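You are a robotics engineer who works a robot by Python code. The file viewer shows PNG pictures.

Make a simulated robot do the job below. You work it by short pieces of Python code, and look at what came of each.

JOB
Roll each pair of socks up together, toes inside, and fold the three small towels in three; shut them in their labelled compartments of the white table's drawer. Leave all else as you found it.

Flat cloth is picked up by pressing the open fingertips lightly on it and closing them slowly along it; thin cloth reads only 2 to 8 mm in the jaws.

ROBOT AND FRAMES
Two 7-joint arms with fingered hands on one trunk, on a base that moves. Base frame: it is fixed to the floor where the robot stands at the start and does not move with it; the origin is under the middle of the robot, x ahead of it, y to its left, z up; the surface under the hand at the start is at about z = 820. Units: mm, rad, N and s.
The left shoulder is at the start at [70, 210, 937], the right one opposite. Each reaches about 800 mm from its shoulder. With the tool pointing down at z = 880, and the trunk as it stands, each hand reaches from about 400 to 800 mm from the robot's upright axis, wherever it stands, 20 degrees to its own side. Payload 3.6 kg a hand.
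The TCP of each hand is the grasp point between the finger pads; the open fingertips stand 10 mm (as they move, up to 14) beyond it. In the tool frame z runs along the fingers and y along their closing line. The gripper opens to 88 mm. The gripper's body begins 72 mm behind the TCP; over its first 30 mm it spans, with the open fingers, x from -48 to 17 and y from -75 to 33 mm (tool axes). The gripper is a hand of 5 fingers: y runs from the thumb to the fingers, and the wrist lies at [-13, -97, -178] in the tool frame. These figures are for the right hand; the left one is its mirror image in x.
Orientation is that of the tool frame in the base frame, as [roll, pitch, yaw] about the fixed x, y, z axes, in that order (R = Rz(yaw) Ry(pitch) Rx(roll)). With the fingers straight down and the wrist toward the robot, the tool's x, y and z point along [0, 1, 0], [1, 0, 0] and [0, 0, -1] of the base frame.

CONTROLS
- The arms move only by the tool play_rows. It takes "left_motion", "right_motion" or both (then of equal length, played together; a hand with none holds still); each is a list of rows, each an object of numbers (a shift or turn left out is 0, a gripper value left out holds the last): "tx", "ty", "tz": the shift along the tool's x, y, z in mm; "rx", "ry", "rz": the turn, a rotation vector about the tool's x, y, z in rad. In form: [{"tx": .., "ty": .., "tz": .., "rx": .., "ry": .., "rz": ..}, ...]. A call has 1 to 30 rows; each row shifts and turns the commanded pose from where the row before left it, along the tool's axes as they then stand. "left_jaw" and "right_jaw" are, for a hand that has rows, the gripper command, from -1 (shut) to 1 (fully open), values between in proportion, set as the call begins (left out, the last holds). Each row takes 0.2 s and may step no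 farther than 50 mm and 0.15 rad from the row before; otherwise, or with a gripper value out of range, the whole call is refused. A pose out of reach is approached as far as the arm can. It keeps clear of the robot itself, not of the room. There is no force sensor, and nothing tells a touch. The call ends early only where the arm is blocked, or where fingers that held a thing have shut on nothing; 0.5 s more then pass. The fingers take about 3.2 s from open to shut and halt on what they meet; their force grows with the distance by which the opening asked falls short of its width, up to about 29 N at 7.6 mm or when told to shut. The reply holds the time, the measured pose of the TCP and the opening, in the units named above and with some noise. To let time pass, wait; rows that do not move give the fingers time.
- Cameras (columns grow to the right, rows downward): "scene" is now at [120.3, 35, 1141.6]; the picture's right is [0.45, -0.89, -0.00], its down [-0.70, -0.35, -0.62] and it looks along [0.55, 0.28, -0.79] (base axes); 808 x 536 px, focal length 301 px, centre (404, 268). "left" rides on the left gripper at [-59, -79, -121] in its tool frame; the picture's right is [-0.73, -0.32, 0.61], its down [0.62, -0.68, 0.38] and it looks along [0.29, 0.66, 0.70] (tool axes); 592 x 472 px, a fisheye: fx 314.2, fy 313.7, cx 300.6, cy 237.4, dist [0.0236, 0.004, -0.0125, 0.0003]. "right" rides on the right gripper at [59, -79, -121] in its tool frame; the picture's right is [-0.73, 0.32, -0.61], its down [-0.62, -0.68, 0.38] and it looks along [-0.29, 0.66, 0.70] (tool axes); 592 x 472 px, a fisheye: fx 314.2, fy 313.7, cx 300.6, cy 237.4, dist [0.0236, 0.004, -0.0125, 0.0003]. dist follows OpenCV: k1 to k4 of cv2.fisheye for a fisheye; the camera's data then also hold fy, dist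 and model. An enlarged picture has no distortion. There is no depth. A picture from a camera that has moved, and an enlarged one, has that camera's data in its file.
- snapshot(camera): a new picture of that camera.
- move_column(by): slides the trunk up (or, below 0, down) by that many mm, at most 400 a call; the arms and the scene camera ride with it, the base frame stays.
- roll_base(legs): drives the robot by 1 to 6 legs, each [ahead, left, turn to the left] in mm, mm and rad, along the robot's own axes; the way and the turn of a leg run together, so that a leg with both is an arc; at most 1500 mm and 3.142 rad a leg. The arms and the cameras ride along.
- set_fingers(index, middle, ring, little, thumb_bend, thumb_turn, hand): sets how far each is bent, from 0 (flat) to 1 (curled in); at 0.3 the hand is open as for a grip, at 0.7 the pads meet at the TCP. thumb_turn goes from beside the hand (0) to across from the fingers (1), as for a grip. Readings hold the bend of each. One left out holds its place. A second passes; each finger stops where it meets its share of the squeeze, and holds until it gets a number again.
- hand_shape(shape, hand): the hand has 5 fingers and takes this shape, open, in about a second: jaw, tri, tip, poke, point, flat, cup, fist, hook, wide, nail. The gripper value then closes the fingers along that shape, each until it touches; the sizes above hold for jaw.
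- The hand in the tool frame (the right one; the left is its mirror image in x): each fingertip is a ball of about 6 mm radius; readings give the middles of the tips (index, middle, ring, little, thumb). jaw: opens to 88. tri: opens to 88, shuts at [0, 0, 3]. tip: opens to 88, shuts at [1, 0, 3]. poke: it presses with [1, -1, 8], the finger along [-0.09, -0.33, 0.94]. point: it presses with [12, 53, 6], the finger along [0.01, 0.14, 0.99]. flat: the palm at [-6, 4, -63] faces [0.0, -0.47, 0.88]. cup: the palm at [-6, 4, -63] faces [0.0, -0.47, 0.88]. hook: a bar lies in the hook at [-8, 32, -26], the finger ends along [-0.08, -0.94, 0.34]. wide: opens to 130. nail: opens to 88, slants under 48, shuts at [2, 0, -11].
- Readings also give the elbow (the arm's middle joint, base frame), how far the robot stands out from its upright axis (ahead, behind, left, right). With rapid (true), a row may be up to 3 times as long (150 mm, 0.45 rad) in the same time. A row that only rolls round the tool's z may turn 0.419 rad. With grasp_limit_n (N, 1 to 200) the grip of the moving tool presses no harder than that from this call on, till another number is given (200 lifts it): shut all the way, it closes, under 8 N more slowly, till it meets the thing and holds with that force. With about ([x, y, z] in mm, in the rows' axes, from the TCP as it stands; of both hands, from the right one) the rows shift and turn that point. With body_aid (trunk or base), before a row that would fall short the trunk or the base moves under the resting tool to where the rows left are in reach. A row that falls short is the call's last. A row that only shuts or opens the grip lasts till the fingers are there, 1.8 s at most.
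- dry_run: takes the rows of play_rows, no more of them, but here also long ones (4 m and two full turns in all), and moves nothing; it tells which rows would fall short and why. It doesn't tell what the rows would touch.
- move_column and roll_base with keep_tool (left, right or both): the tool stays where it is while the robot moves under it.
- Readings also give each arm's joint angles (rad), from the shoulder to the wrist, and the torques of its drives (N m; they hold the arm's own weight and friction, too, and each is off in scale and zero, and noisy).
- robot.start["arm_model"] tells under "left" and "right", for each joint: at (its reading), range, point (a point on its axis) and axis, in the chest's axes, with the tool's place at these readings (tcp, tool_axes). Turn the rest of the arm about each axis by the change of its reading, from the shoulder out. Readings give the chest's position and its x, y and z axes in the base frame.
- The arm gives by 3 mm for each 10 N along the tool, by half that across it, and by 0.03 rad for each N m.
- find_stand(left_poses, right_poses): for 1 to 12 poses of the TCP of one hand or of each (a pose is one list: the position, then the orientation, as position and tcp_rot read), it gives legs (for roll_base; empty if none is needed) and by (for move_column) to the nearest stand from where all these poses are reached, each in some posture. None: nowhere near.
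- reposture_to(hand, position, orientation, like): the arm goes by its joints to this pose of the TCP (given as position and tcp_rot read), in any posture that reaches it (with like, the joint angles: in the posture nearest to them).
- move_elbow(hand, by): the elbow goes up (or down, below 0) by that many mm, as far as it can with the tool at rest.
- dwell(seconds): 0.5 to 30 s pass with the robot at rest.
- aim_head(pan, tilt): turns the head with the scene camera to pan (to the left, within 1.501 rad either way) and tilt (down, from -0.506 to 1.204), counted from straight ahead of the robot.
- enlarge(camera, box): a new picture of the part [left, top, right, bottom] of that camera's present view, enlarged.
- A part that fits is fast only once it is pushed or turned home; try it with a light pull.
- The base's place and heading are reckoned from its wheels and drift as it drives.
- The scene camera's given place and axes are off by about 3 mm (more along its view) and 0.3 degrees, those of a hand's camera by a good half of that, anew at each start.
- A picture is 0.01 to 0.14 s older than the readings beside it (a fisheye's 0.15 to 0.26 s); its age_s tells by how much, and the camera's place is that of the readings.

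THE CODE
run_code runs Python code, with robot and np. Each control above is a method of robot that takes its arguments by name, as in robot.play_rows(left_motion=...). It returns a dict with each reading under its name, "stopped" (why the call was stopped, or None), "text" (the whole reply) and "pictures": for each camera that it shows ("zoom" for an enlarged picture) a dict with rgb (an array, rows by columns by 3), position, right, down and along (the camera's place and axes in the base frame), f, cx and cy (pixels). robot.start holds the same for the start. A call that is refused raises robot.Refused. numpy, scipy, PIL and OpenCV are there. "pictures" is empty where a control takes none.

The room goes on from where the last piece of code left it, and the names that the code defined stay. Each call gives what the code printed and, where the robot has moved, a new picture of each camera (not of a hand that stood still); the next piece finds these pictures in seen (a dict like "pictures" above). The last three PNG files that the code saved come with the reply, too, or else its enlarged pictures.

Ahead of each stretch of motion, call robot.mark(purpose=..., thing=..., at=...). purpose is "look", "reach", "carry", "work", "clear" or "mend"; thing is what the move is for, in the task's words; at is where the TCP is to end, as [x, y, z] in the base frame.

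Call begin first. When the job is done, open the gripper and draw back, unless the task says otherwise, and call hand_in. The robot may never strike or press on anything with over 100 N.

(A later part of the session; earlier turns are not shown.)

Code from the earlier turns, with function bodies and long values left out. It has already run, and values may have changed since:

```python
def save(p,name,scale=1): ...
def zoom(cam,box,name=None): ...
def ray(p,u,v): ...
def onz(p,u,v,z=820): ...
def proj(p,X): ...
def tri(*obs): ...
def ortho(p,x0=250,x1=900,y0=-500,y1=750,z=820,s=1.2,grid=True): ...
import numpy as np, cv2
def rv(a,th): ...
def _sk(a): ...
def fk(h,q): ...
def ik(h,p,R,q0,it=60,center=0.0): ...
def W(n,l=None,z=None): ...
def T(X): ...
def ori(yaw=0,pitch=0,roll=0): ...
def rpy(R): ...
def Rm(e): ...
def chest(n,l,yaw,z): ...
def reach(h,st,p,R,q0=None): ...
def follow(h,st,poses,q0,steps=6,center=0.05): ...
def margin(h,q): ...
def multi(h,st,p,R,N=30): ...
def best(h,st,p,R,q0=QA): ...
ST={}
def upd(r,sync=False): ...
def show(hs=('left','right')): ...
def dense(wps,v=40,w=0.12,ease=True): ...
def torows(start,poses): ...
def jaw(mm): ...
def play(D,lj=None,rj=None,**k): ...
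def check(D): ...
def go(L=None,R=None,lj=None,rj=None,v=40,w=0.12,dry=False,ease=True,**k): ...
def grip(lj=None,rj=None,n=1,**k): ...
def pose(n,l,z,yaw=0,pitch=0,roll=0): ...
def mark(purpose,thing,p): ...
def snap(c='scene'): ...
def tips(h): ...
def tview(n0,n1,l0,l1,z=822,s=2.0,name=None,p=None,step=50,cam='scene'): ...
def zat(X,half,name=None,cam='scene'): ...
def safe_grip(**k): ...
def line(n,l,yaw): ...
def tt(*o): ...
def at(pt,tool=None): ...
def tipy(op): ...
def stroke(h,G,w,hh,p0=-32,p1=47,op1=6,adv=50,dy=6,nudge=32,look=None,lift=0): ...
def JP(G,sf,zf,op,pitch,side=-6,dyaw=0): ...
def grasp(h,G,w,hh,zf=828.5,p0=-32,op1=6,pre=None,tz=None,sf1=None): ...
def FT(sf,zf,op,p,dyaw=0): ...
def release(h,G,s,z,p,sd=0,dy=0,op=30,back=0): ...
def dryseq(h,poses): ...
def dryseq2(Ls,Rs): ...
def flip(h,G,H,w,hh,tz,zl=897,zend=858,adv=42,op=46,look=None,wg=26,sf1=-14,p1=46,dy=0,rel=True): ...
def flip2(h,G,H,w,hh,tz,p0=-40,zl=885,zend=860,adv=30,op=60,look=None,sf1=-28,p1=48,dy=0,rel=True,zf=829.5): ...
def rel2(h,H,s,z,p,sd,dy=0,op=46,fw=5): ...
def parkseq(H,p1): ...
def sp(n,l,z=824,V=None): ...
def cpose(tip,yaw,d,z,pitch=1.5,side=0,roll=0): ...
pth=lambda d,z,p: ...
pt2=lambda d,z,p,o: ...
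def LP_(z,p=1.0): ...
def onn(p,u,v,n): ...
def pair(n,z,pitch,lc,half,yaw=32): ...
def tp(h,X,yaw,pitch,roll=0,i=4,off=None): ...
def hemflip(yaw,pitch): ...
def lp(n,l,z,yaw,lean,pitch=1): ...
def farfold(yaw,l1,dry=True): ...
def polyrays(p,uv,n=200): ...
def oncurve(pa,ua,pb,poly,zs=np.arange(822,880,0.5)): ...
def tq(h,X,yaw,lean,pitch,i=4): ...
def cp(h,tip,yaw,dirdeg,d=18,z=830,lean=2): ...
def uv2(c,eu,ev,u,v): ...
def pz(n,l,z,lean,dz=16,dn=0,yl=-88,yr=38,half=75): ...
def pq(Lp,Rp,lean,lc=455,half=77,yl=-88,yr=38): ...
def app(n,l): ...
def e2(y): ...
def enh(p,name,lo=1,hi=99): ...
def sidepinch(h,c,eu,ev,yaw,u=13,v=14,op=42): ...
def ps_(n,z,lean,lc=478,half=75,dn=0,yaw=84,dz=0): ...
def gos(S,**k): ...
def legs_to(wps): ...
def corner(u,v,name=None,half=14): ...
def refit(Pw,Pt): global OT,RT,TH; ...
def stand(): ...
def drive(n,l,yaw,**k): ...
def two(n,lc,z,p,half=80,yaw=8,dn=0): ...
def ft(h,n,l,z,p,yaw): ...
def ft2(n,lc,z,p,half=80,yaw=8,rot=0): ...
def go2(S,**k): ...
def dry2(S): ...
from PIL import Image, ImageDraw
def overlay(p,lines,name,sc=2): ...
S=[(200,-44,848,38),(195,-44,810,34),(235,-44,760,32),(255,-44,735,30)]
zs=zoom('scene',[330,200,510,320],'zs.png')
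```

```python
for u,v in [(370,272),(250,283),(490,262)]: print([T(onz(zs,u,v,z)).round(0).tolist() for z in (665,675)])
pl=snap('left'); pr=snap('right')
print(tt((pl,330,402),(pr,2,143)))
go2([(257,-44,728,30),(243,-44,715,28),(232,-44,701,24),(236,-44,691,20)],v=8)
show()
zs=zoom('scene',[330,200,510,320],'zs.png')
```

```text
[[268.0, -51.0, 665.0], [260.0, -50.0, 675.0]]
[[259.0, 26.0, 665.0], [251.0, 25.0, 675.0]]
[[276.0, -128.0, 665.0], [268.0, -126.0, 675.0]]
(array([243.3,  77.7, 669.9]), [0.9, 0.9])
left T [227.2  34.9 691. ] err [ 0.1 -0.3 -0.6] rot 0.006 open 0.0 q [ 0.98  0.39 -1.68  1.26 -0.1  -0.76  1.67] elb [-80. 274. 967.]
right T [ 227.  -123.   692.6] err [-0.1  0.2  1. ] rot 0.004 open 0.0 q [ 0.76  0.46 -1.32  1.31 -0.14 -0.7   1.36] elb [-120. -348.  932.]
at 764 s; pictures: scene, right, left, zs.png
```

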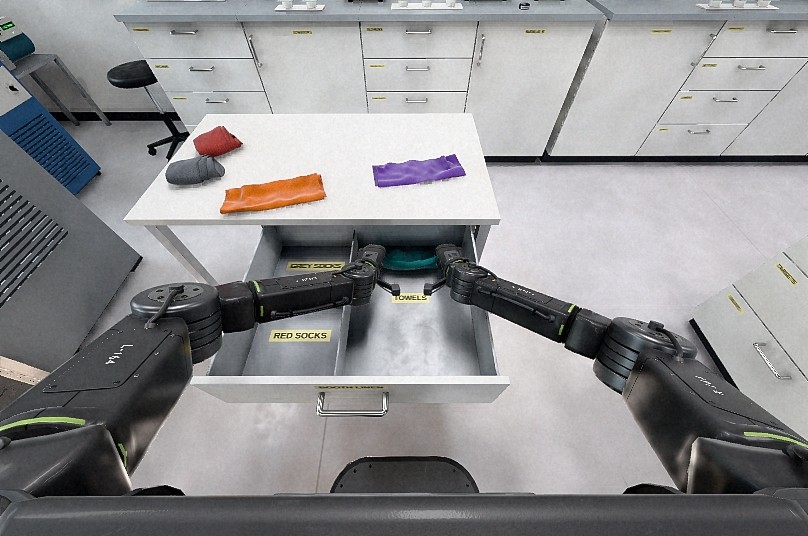

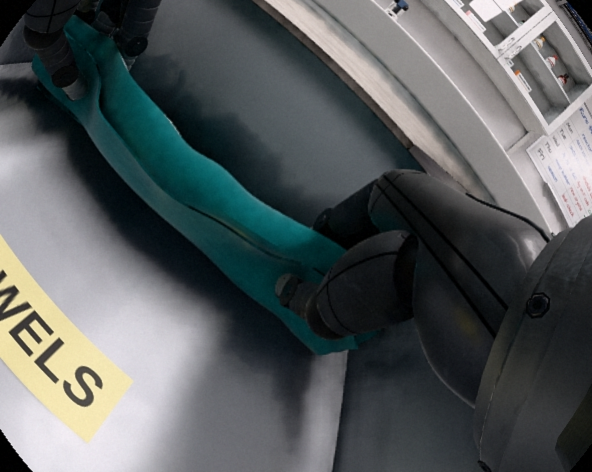

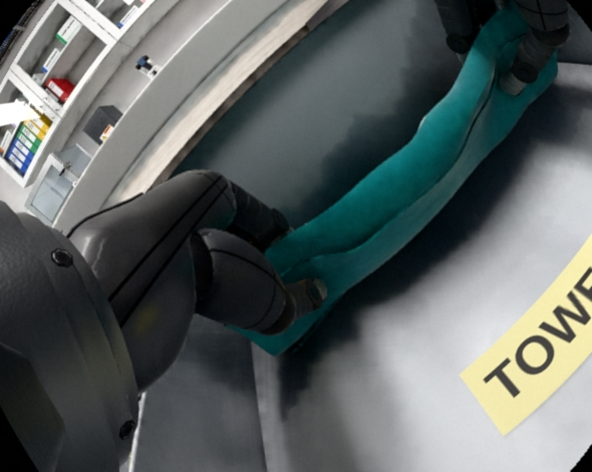

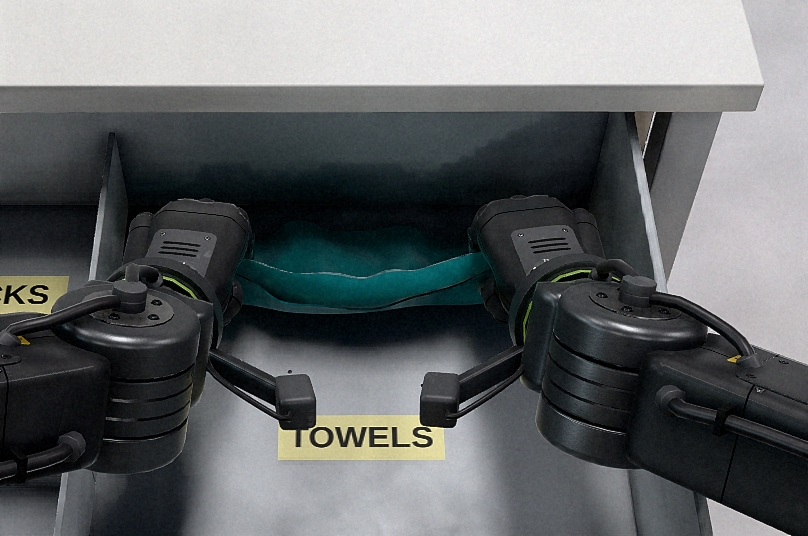

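```python
mark('clear','teal towel',ft2(190,-44,760,22)[1])
for h in ('right','left'):
    upd(robot.set_fingers(index=0.68,middle=0.68,thumb_bend=0.05,hand=h)); print(ST[h+'_bend'],ST[h+'_fingertips'],ST[h+'_opening'])
show()
zs=zoom('scene',[330,200,510,320]); enh(zs,'zs.png')
```

```text
[0.68, 0.68, 0.67, 0.67, 0.3, 0.95] [[5.2, 7.7, 2.7], [-8.6, 8.1, 2.9], [-23.1, 8.8, 1.0], [-36.4, 10.6, -10.0], [3.7, -56.0, -1.6]] 49.1
[0.67, 0.67, 0.68, 0.68, 0.08, 0.97] [[-5.4, 9.4, 4.1], [8.5, 8.3, 3.9], [23.2, 8.7, 0.2], [35.3, 10.1, -10.8], [-1.9, -61.5, -4.1]] 56.1
left T [227.2  34.9 691. ] err [ 0.1 -0.3 -0.6] rot 0.006 open 56.1 q [ 0.98  0.39 -1.68  1.26 -0.1  -0.76  1.67] elb [-80. 274. 967.]
right T [ 227.2 -123.3  692.5] err [ 0.1 -0.   0.9] rot 0.003 open 58.0 q [ 0.76  0.46 -1.32  1.31 -0.13 -0.7   1.36] elb [-120. -348.  932.]
Traceback (most recent call last):
  File "code250", line 6, in <module>
    zs=zoom('scene',[330,200,510,320]); enh(zs,'zs.png')
                                        ~~~^^^^^^^^^^^^^
  File "code154", line 4, in enh
    a,b=np.percentile(g[m],[lo,hi]); o=np.clip((g-a*0.7)/(b-a*0.7),0,1)**0.8
        ~~~~~~~~~~~~~^^^^^^^^^^^^^^
IndexError: index -1 is out of bounds for axis 0 with size 0
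at 767 s; pictures: scene, right, left, 1445_zoom.png
```

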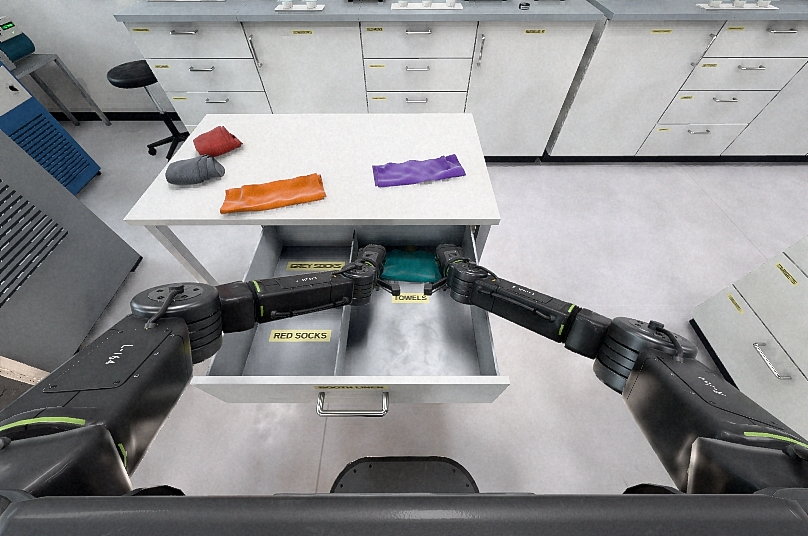

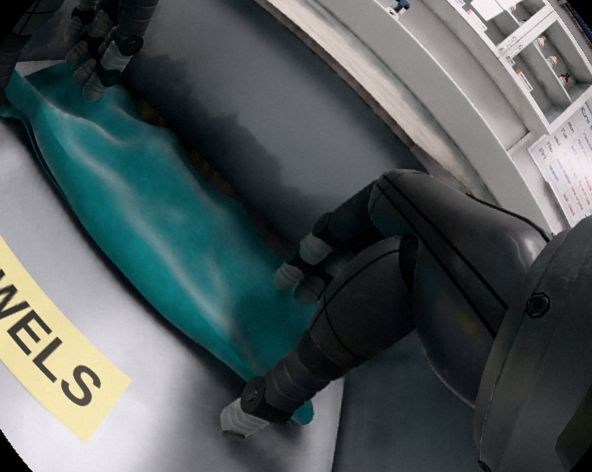

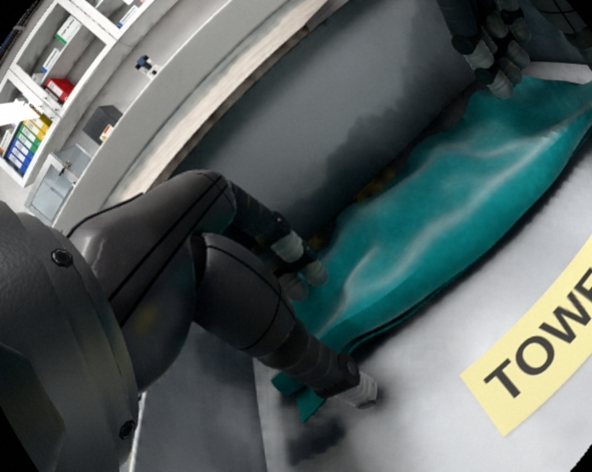

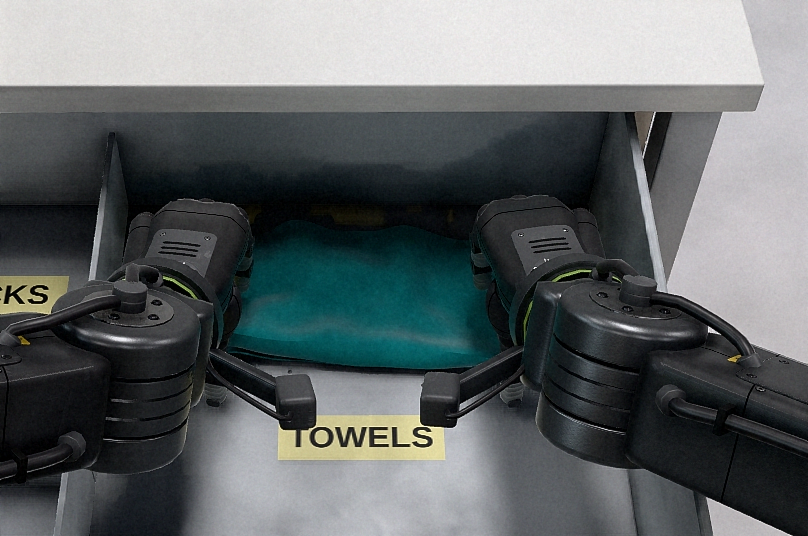

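```python
go2([(228,-44,730,20),(212,-44,810,16),(225,-50,885,8,80,8,5)],v=[16,35,35])
mark('reach','purple towel',ft2(454,-66,827,4,80,8,11)[1])
drive(-282,-35,0)
print(stand()); show()
zs=zoom('scene',[320,250,520,383],'zs.png')
tview(230,560,-300,480,s=1.6,name='tv.png',z=826)
```

```text
(-279.4, -35.7, -0.26, 1133.7)
left T [322.3  20.5 885.5] err [0. 0. 0.] rot 0.000 open 57.5 q [ 1.39  0.51 -1.6   1.7   0.64 -1.2   1.33] elb [  68.  300. 1082.]
right T [ 335.6 -136.3  887.1] err [0. 0. 0.] rot 0.000 open 58.0 q [ 1.18  0.64 -1.29  1.69  0.68 -1.09  0.89] elb [  33. -404. 1040.]
at 771 s; pictures: scene, right, left, zs.png, tv.png
```

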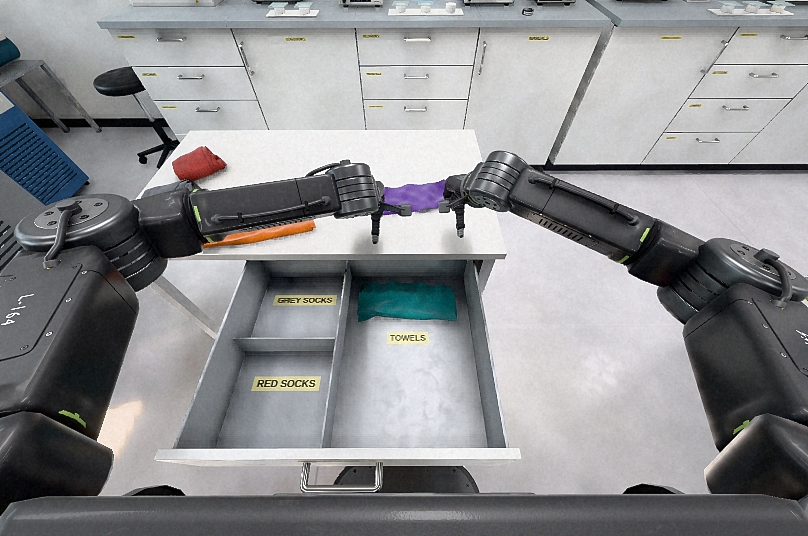

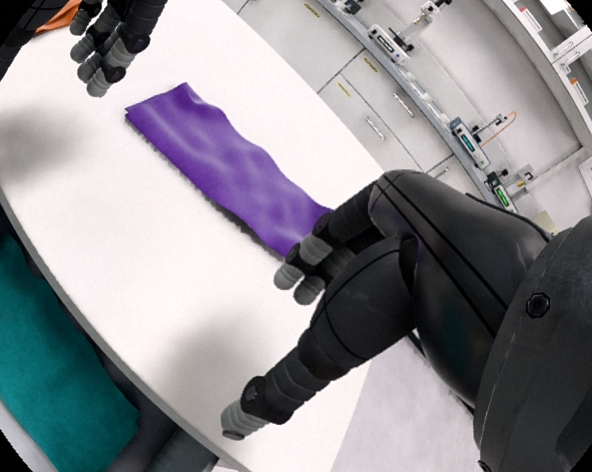

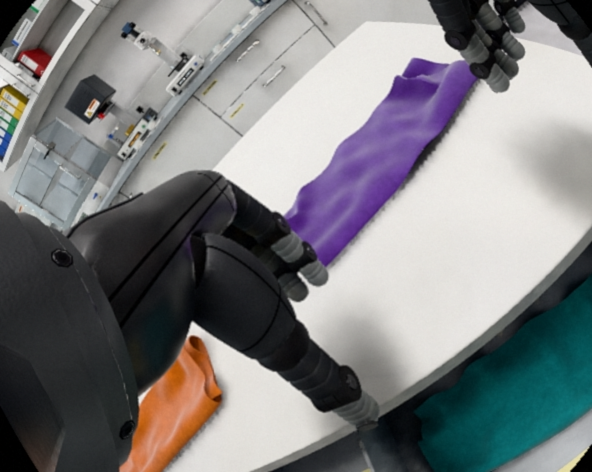

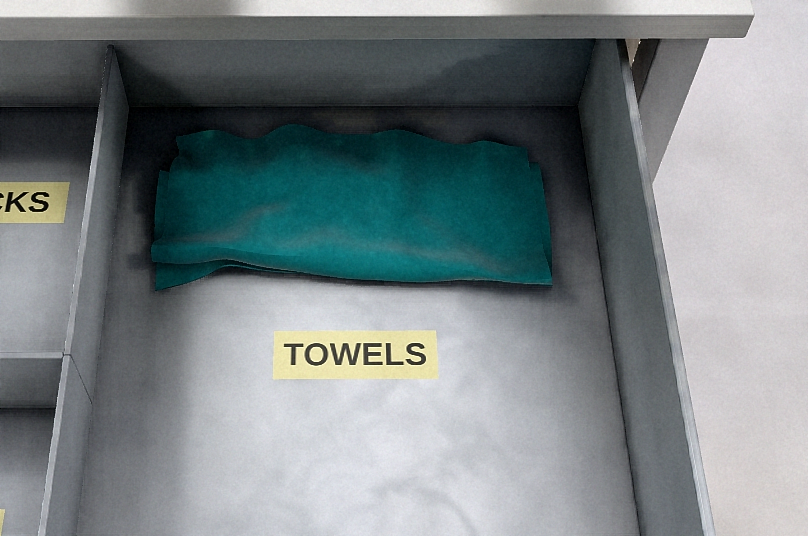

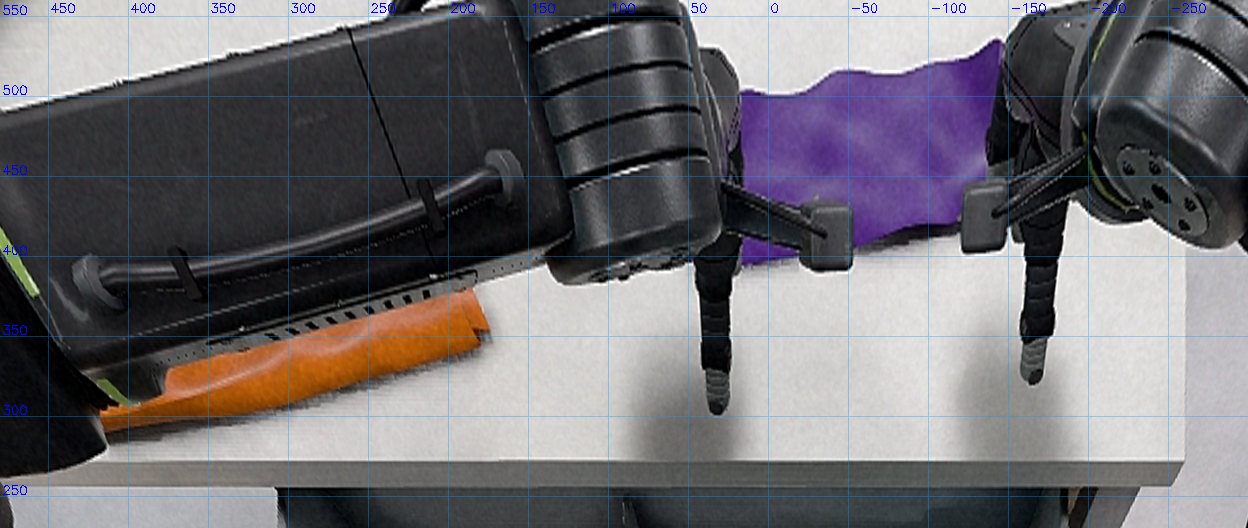

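```python
print('teal near edge',[T(onz(zs,u,v,665)).round(0).tolist() for u,v in [(156,291),(370,281),(552,284)]],'walls',[T(onz(zs,u,v,661)).round(0).tolist() for u,v in [(130,106),(580,106),(640,534)]])
S1=[(435,-64,862,4,80,8,11),(451,-66,842,3,80,8,12),(451,-66,826.7,3,80,8,12)]
S2=[(335,-50,826.7,4,80,8,2),(310,-46,826.7,22,80,8,0),(276,-44,826.8,55,80,7,0)]
print(dry2(S1+S2+[(200,-44,848,38),(170,-44,760,30),(155,-44,728,30),(130,-44,691,20)]))
go2(S1,v=[30,16,7])
show()
for h in ('left','right'): print(ST[h+'_fingertips'],tips(h)[[0,1,4]].round(1).tolist())
```

```text
teal near edge [[188.0, 78.0, 665.0], [194.0, -53.0, 665.0], [192.0, -164.0, 665.0]] walls [[329.0, 109.0, 661.0], [328.0, -198.0, 661.0], [44.0, -196.0, 661.0]]
every row is in reach
left T [426.3   9.4 831.6] err [-0.  -0.3  1.8] rot 0.003 open 57.5 q [ 1.34  0.14 -1.59  0.89  0.8  -0.97  1.08] elb [  90.  192. 1062.]
right T [ 459.9 -145.3  831.3] err [ 0.6 -0.1  1.5] rot 0.005 open 57.8 q [ 1.25  0.19 -1.22  0.6   1.13 -0.77  0.04] elb [  83. -274. 1046.]
[[-5.3, 8.0, 4.5], [8.9, 7.9, 3.2], [23.2, 8.7, 0.2], [35.3, 10.1, -10.8], [-2.6, -63.9, -4.7]] [[434.9, 4.6, 827.6], [433.8, 18.8, 828.8], [362.6, 2.3, 832.7]]
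[[5.2, 7.7, 2.7], [-8.6, 8.1, 2.9], [-22.7, 9.4, 0.3], [-36.4, 10.6, -10.0], [1.5, -63.2, -4.4]] [[465.5, -137.7, 829.0], [470.6, -150.6, 828.8], [399.8, -165.4, 832.2]]
at 774 s; pictures: scene, right, left
```

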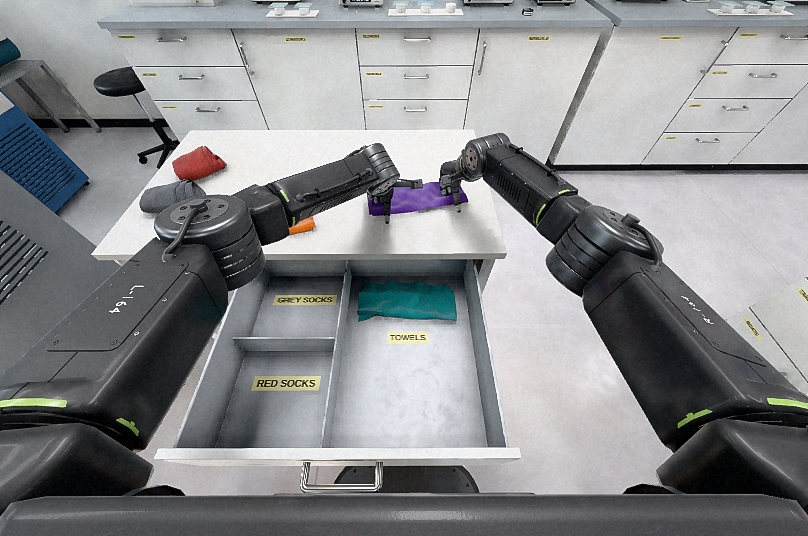

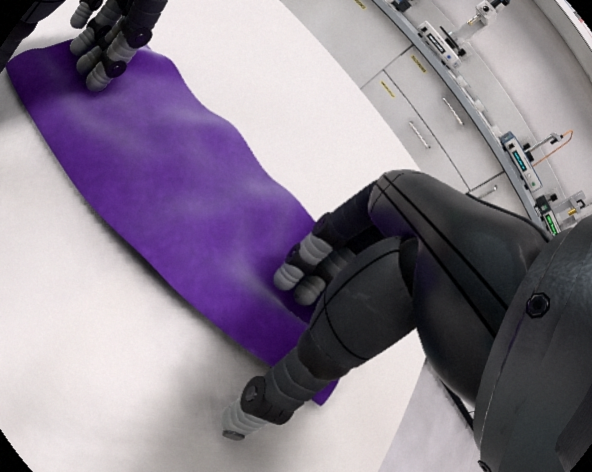

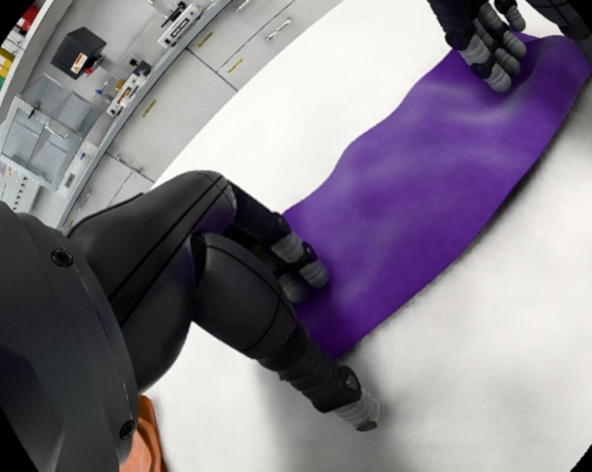

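```python
mark('work','purple towel',ft2(276,-44,827,55)[1])
S2=[(335,-50,827.2,4,80,8,2),(310,-46,827,22,80,8,0),(276,-44,826.8,55,80,7,0)]
go2(S2,v=[14,10,8],w=0.1)
show()
for h in ('left','right'): print(ST[h+'_fingertips'],tips(h)[[0,1,4]].round(1).tolist())
Ln=[((276,-170,820.5),(276,90,820.5),'red'),((256,-170,821),(256,90,821),'yellow'),((236,-170,821),(236,90,821),'cyan')]
zs=zat((270,-44,820),55); overlay(zs,Ln,'os.png',1)
```

```text
left T [267.5  35.1 823.3] err [-0.9  0.1  1. ] rot 0.002 open 58.6 q [ 0.83  0.62 -1.65  1.82 -0.88 -1.25  1.9 ] elb [-14. 332. 953.]
right T [ 267.7 -123.   822.9] err [-0.7 -0.1  0.6] rot 0.002 open 58.6 q [ 0.6   0.67 -1.36  1.84 -0.99 -1.07  1.82] elb [ -61. -411.  925.]
[[-6.0, 9.3, 3.9], [9.0, 9.9, 4.3], [23.2, 8.7, 0.2], [35.3, 10.1, -10.8], [-2.6, -63.9, -4.7]] [[275.2, 28.1, 828.7], [277.7, 42.9, 829.0], [226.9, 37.5, 773.7]]
[[5.4, 9.1, 2.6], [-8.5, 9.0, 4.1], [-22.7, 9.4, 0.3], [-36.4, 10.6, -10.0], [1.5, -63.2, -4.4]] [[274.3, -116.8, 828.9], [277.2, -130.4, 827.9], [228.0, -126.3, 773.6]]
at 778 s; pictures: scene, right, left, os.png
```

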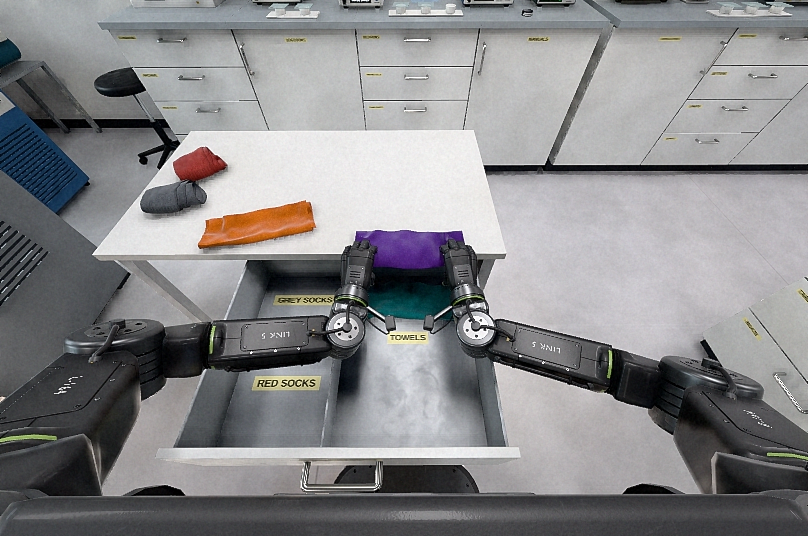

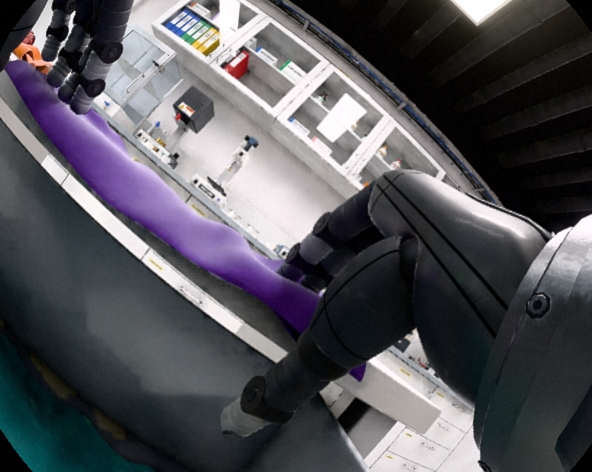

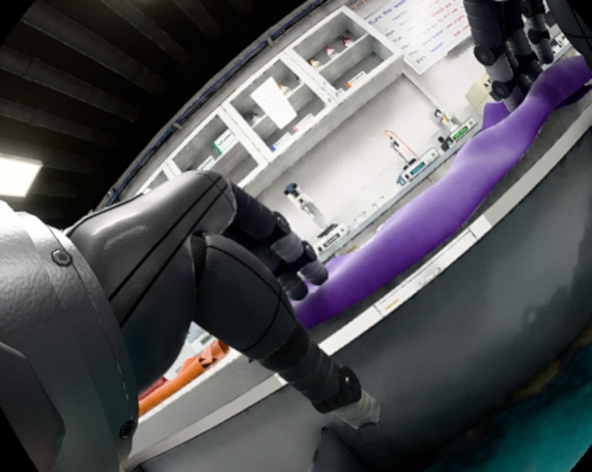

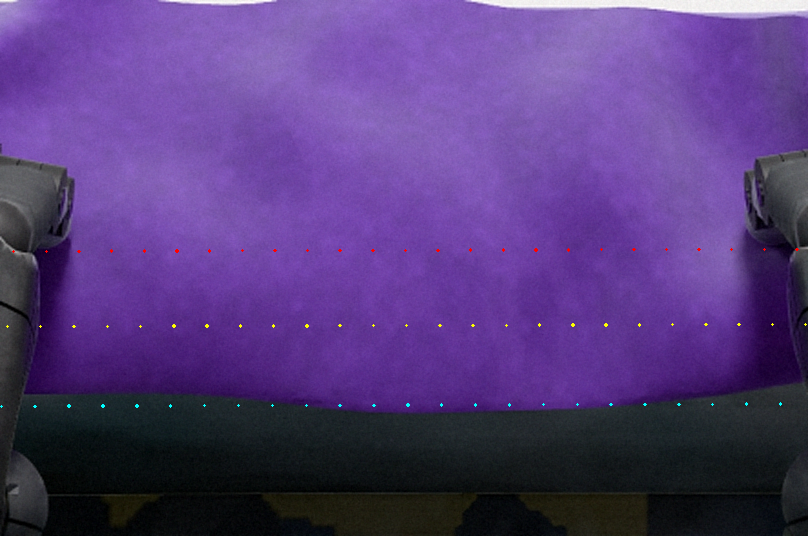

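```python
for h in ('left','right'):
    upd(robot.set_fingers(thumb_bend=0.8,hand=h)); print(ST[h+'_bend'],ST[h+'_fingertips'],ST[h+'_opening'])
```

```text
[0.66, 0.67, 0.68, 0.68, 0.69, 1.0] [[-6.0, 9.3, 3.9], [9.0, 9.9, 4.3], [23.2, 8.7, 0.2], [35.3, 10.1, -10.8], [0.5, -7.1, 1.9]] 2.5
[0.66, 0.67, 0.67, 0.67, 0.66, 1.0] [[4.9, 9.8, 4.0], [-8.5, 9.0, 4.1], [-22.7, 9.4, 0.3], [-36.4, 10.6, -10.0], [-0.2, -7.7, 1.6]] 1.9
at 781 s; pictures: scene, right, left
```

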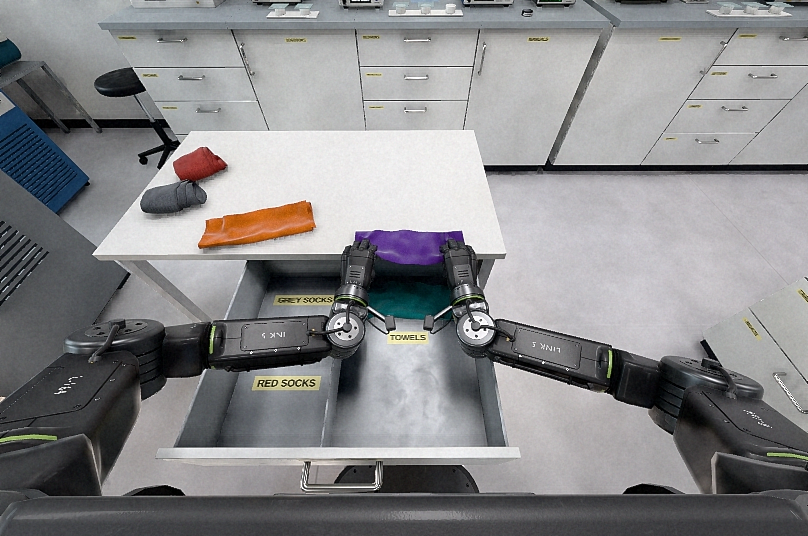

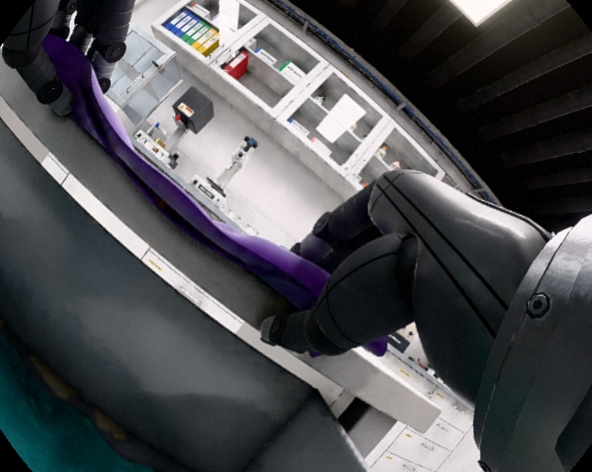

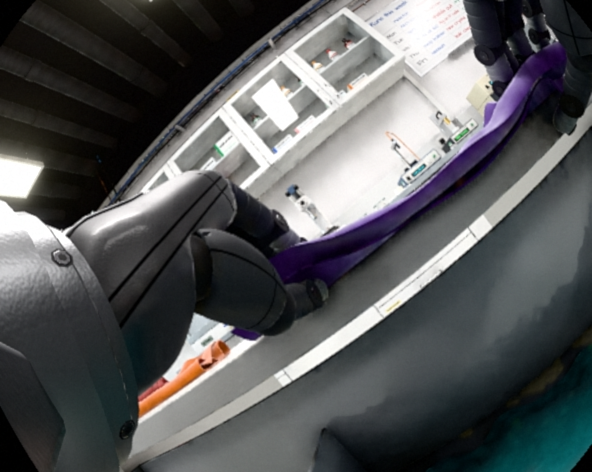

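```python
mark('carry','purple towel',ft2(130,-44,691,20)[1])
go2([(270,-44,833,54,80,7),(245,-44,848,46,80,8)],v=[4,10])
for h in ('left','right'): print(ST[h+'_bend'],ST[h+'_fingertips'],ST[h+'_opening'])
```

```text
[0.61, 0.64, 0.68, 0.68, 0.73, 1.0] [[-4.6, 12.8, 4.6], [9.2, 11.0, 4.2], [23.2, 8.7, 0.2], [35.3, 10.1, -10.8], [-2.3, 0.1, 0.0]] 0.0
[0.62, 0.65, 0.67, 0.67, 0.73, 1.0] [[5.2, 13.3, 5.2], [-9.3, 10.6, 4.2], [-22.7, 9.4, 0.3], [-36.4, 10.6, -10.0], [1.8, 0.1, 0.0]] 0.0
at 783 s; pictures: scene, right, left
```

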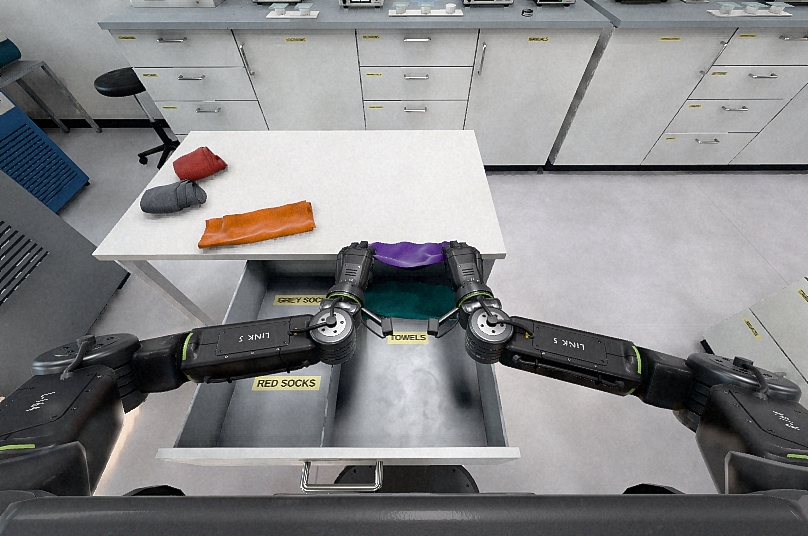

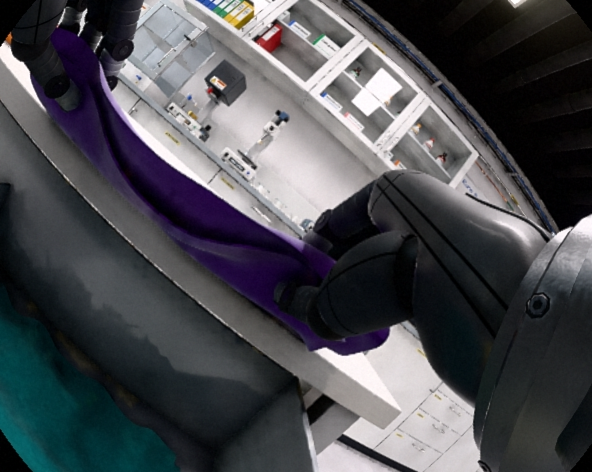

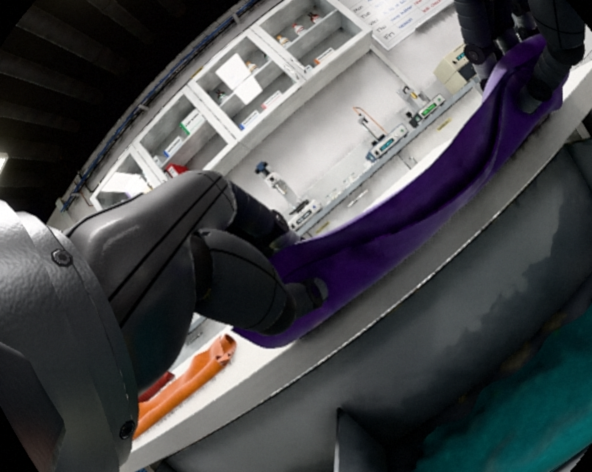

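```python
S=[(195,-44,846,38),(165,-44,805,32),(150,-44,748,29),(149,-44,728,28),(135,-44,715,26),(125,-44,701,22),(127,-44,689,18)]
print(dry2(S))
go2(S,v=[20,22,20,10,8,8,8])
show()
zs=zoom('scene',[310,260,510,393],'zs.png')
```

```text
every row is in reach
left T [117.6  35.2 690. ] err [-0.5 -0.   0.1] rot 0.003 open 0.0 q [ 0.3   0.64 -1.28  2.   -0.48 -1.16  1.39] elb [-125.  338.  884.]
right T [ 117.8 -122.9  689.9] err [-0.3  0.3  0. ] rot 0.004 open 0.0 q [ 0.4   0.73 -1.4   2.03 -0.46 -1.15  1.5 ] elb [-111. -426.  907.]
at 787 s; pictures: scene, right, left, zs.png
```

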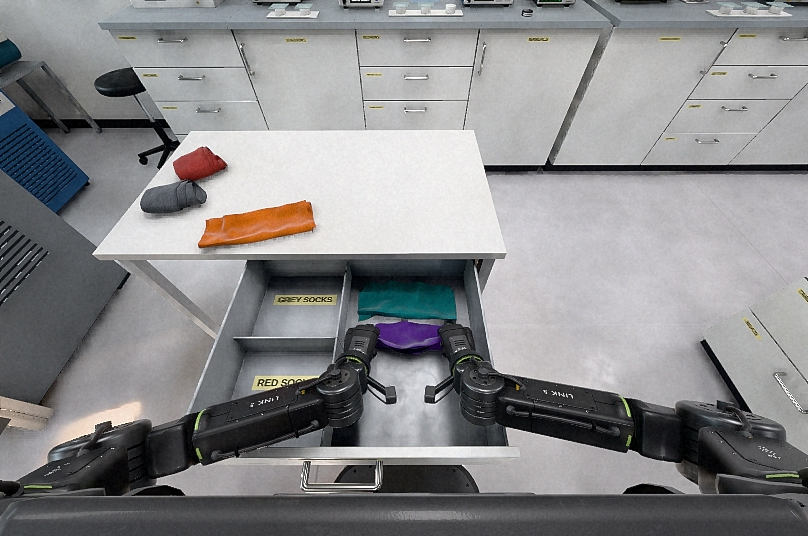

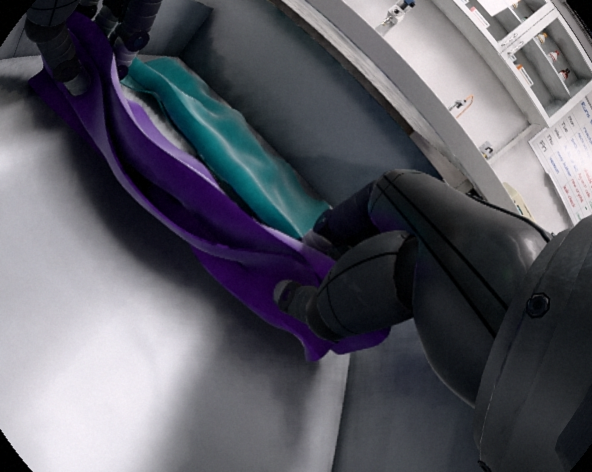

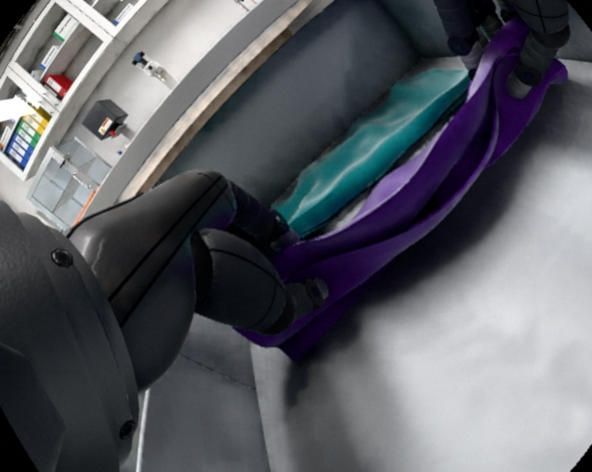

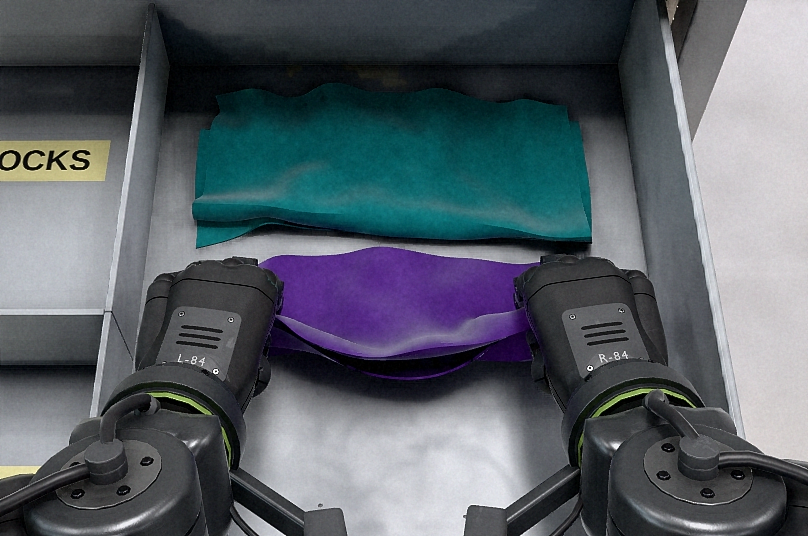

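```python
def gam(p,name,g=0.55):
    a=np.asarray(p['rgb']).astype(float)/255; Image.fromarray((255*a**g).astype('uint8')).save(name)
zl=zoom('left',[210,170,450,410]); zr=zoom('right',[160,170,400,410]); gam(zl,'zl.png'); gam(zr,'zr.png')
zl2=zoom('left',[420,0,592,172]); gam(zl2,'zl2.png')
```

```text
at 787 s; pictures: zl.png, zr.png, zl2.png
```

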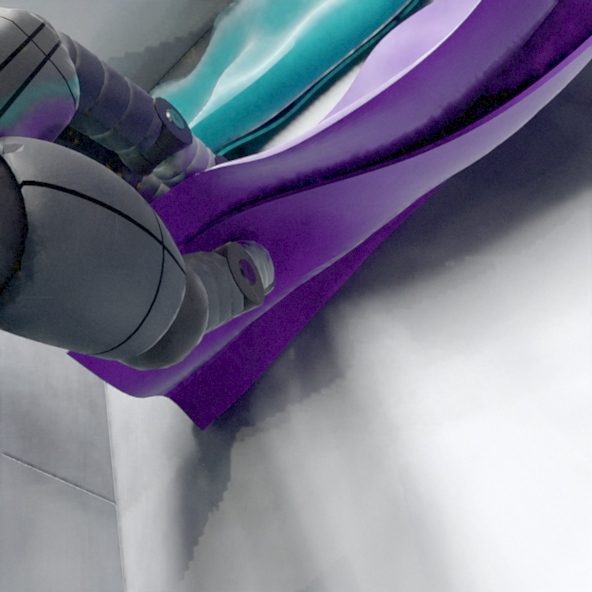

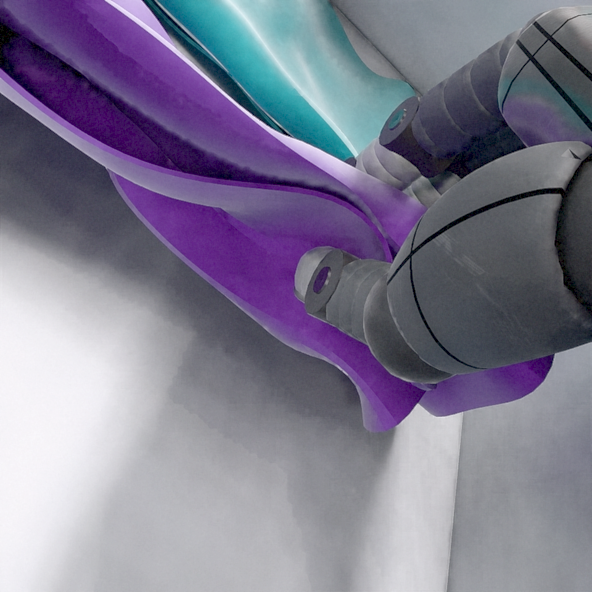

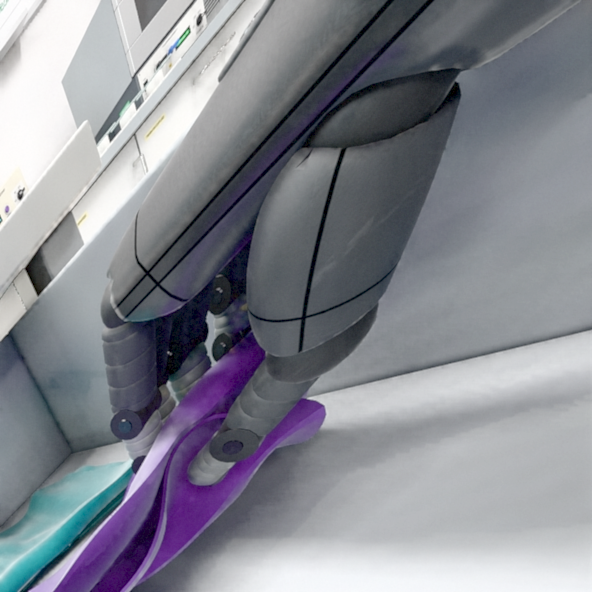

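```python
mark('mend','purple towel',ft2(125,-44,689,18)[1])
go2([(140,-44,725,24),(172,-44,752,32)],v=16)
zl=zoom('left',[200,130,520,450]); zr=zoom('right',[80,130,400,450]); gam(zl,'zl.png'); gam(zr,'zr.png')
zs=zoom('scene',[310,260,510,393],'zs.png')
```

```text
at 789 s; pictures: scene, right, left, zl.png, zr.png, zs.png
```

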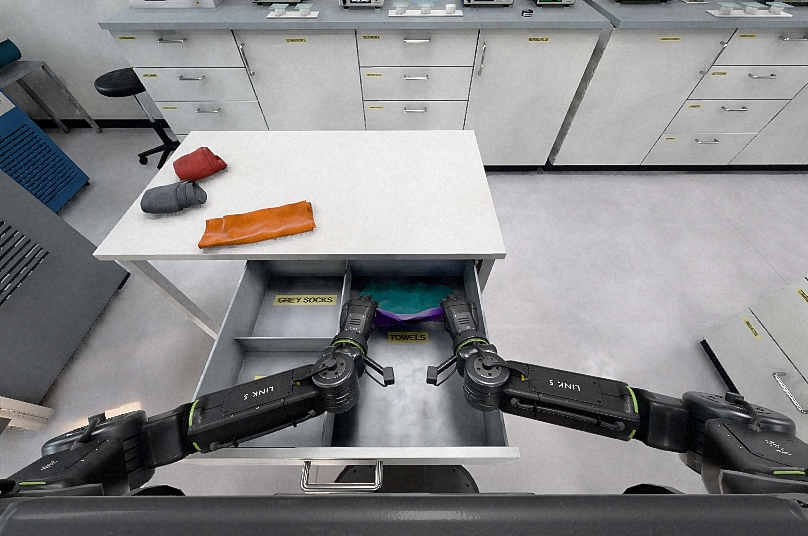

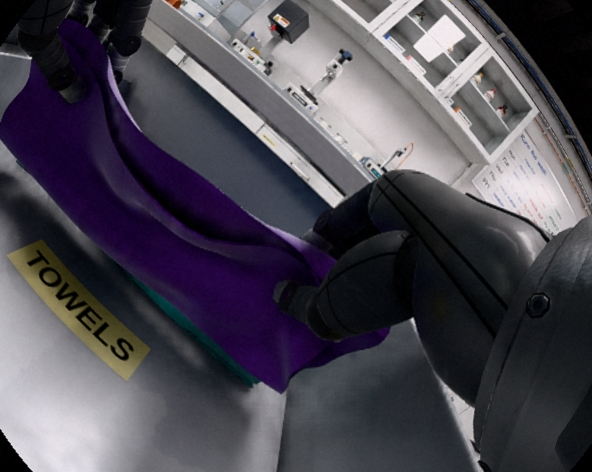

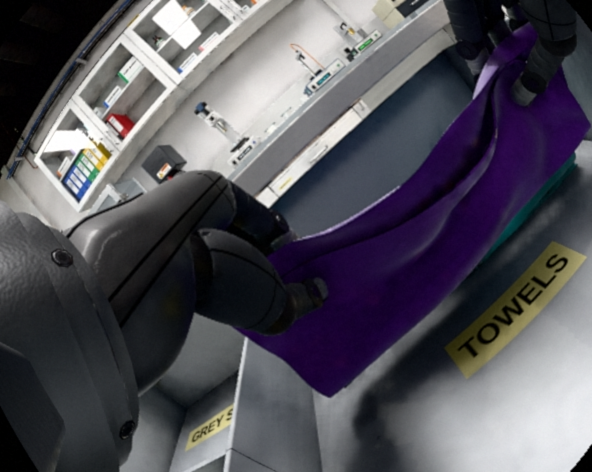

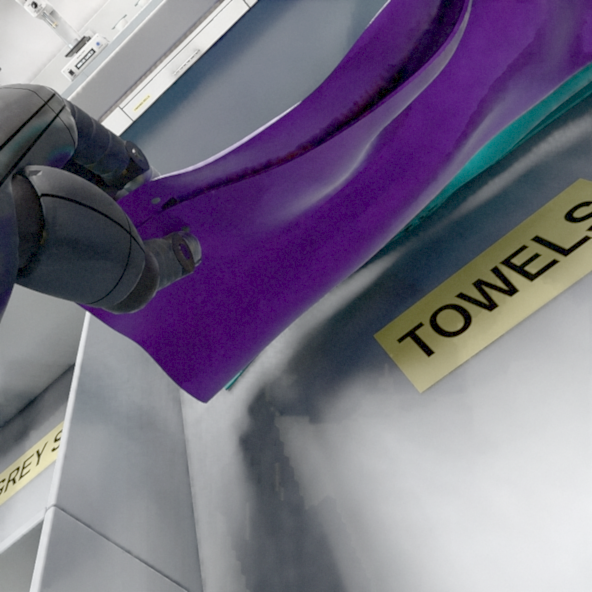

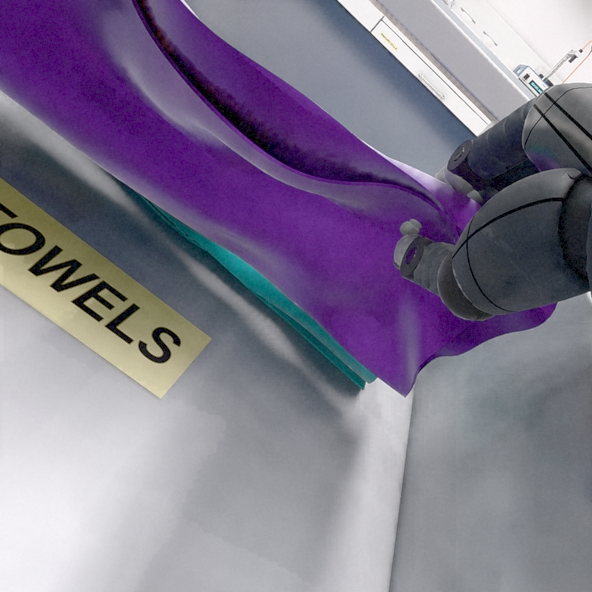

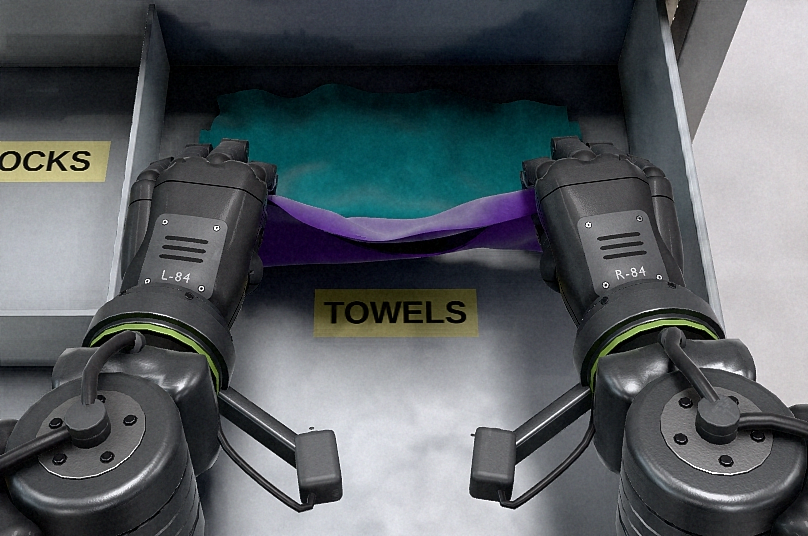

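```python
pl=snap('left'); pr=snap('right')
print(tt((zl,207,402),(pr,4,140)), tt((zr,407,396),(pl,588,136)))
for u,v in [(270,266),(400,257),(535,250)]:
    print([(T(onz(zs,u,v,z)).round(0).tolist(),proj(zl,onz(zs,u,v,z)).round().tolist(),proj(zr,onz(zs,u,v,z)).round().tolist()) for z in (675,690)])
```

```text
(array([157.8,  69.7, 695.7]), [1.7, 1.7]) (array([ 175. , -172.1,  690.5]), [0.5, 0.5])
[([172.0, 32.0, 675.0], [301.0, 356.0], [-24.0, 107.0]), ([164.0, 30.0, 690.0], [289.0, 345.0], [-25.0, 81.0])]
[([177.0, -46.0, 675.0], [442.0, 235.0], [159.0, 236.0]), ([170.0, -46.0, 690.0], [434.0, 218.0], [166.0, 218.0])]
[([182.0, -127.0, 675.0], [605.0, 98.0], [313.0, 347.0]), ([174.0, -125.0, 690.0], [605.0, 74.0], [325.0, 336.0])]
at 789 s; pictures: none, as the robot has not moved
```

```python
S=[(194,-44,742,33),(194,-44,728,33),(170,-44,723,31),(150,-44,713,27),(135,-44,700,22),(127,-44,689,18)]
go2(S,v=[12,7,8,8,8,7])
zl=zoom('left',[210,170,450,410]); zr=zoom('right',[160,170,400,410]); gam(zl,'zl.png'); gam(zr,'zr.png')
zs=zoom('scene',[310,260,510,393],'zs.png')
```

```text
at 793 s; pictures: scene, right, left, zl.png, zr.png, zs.png
```

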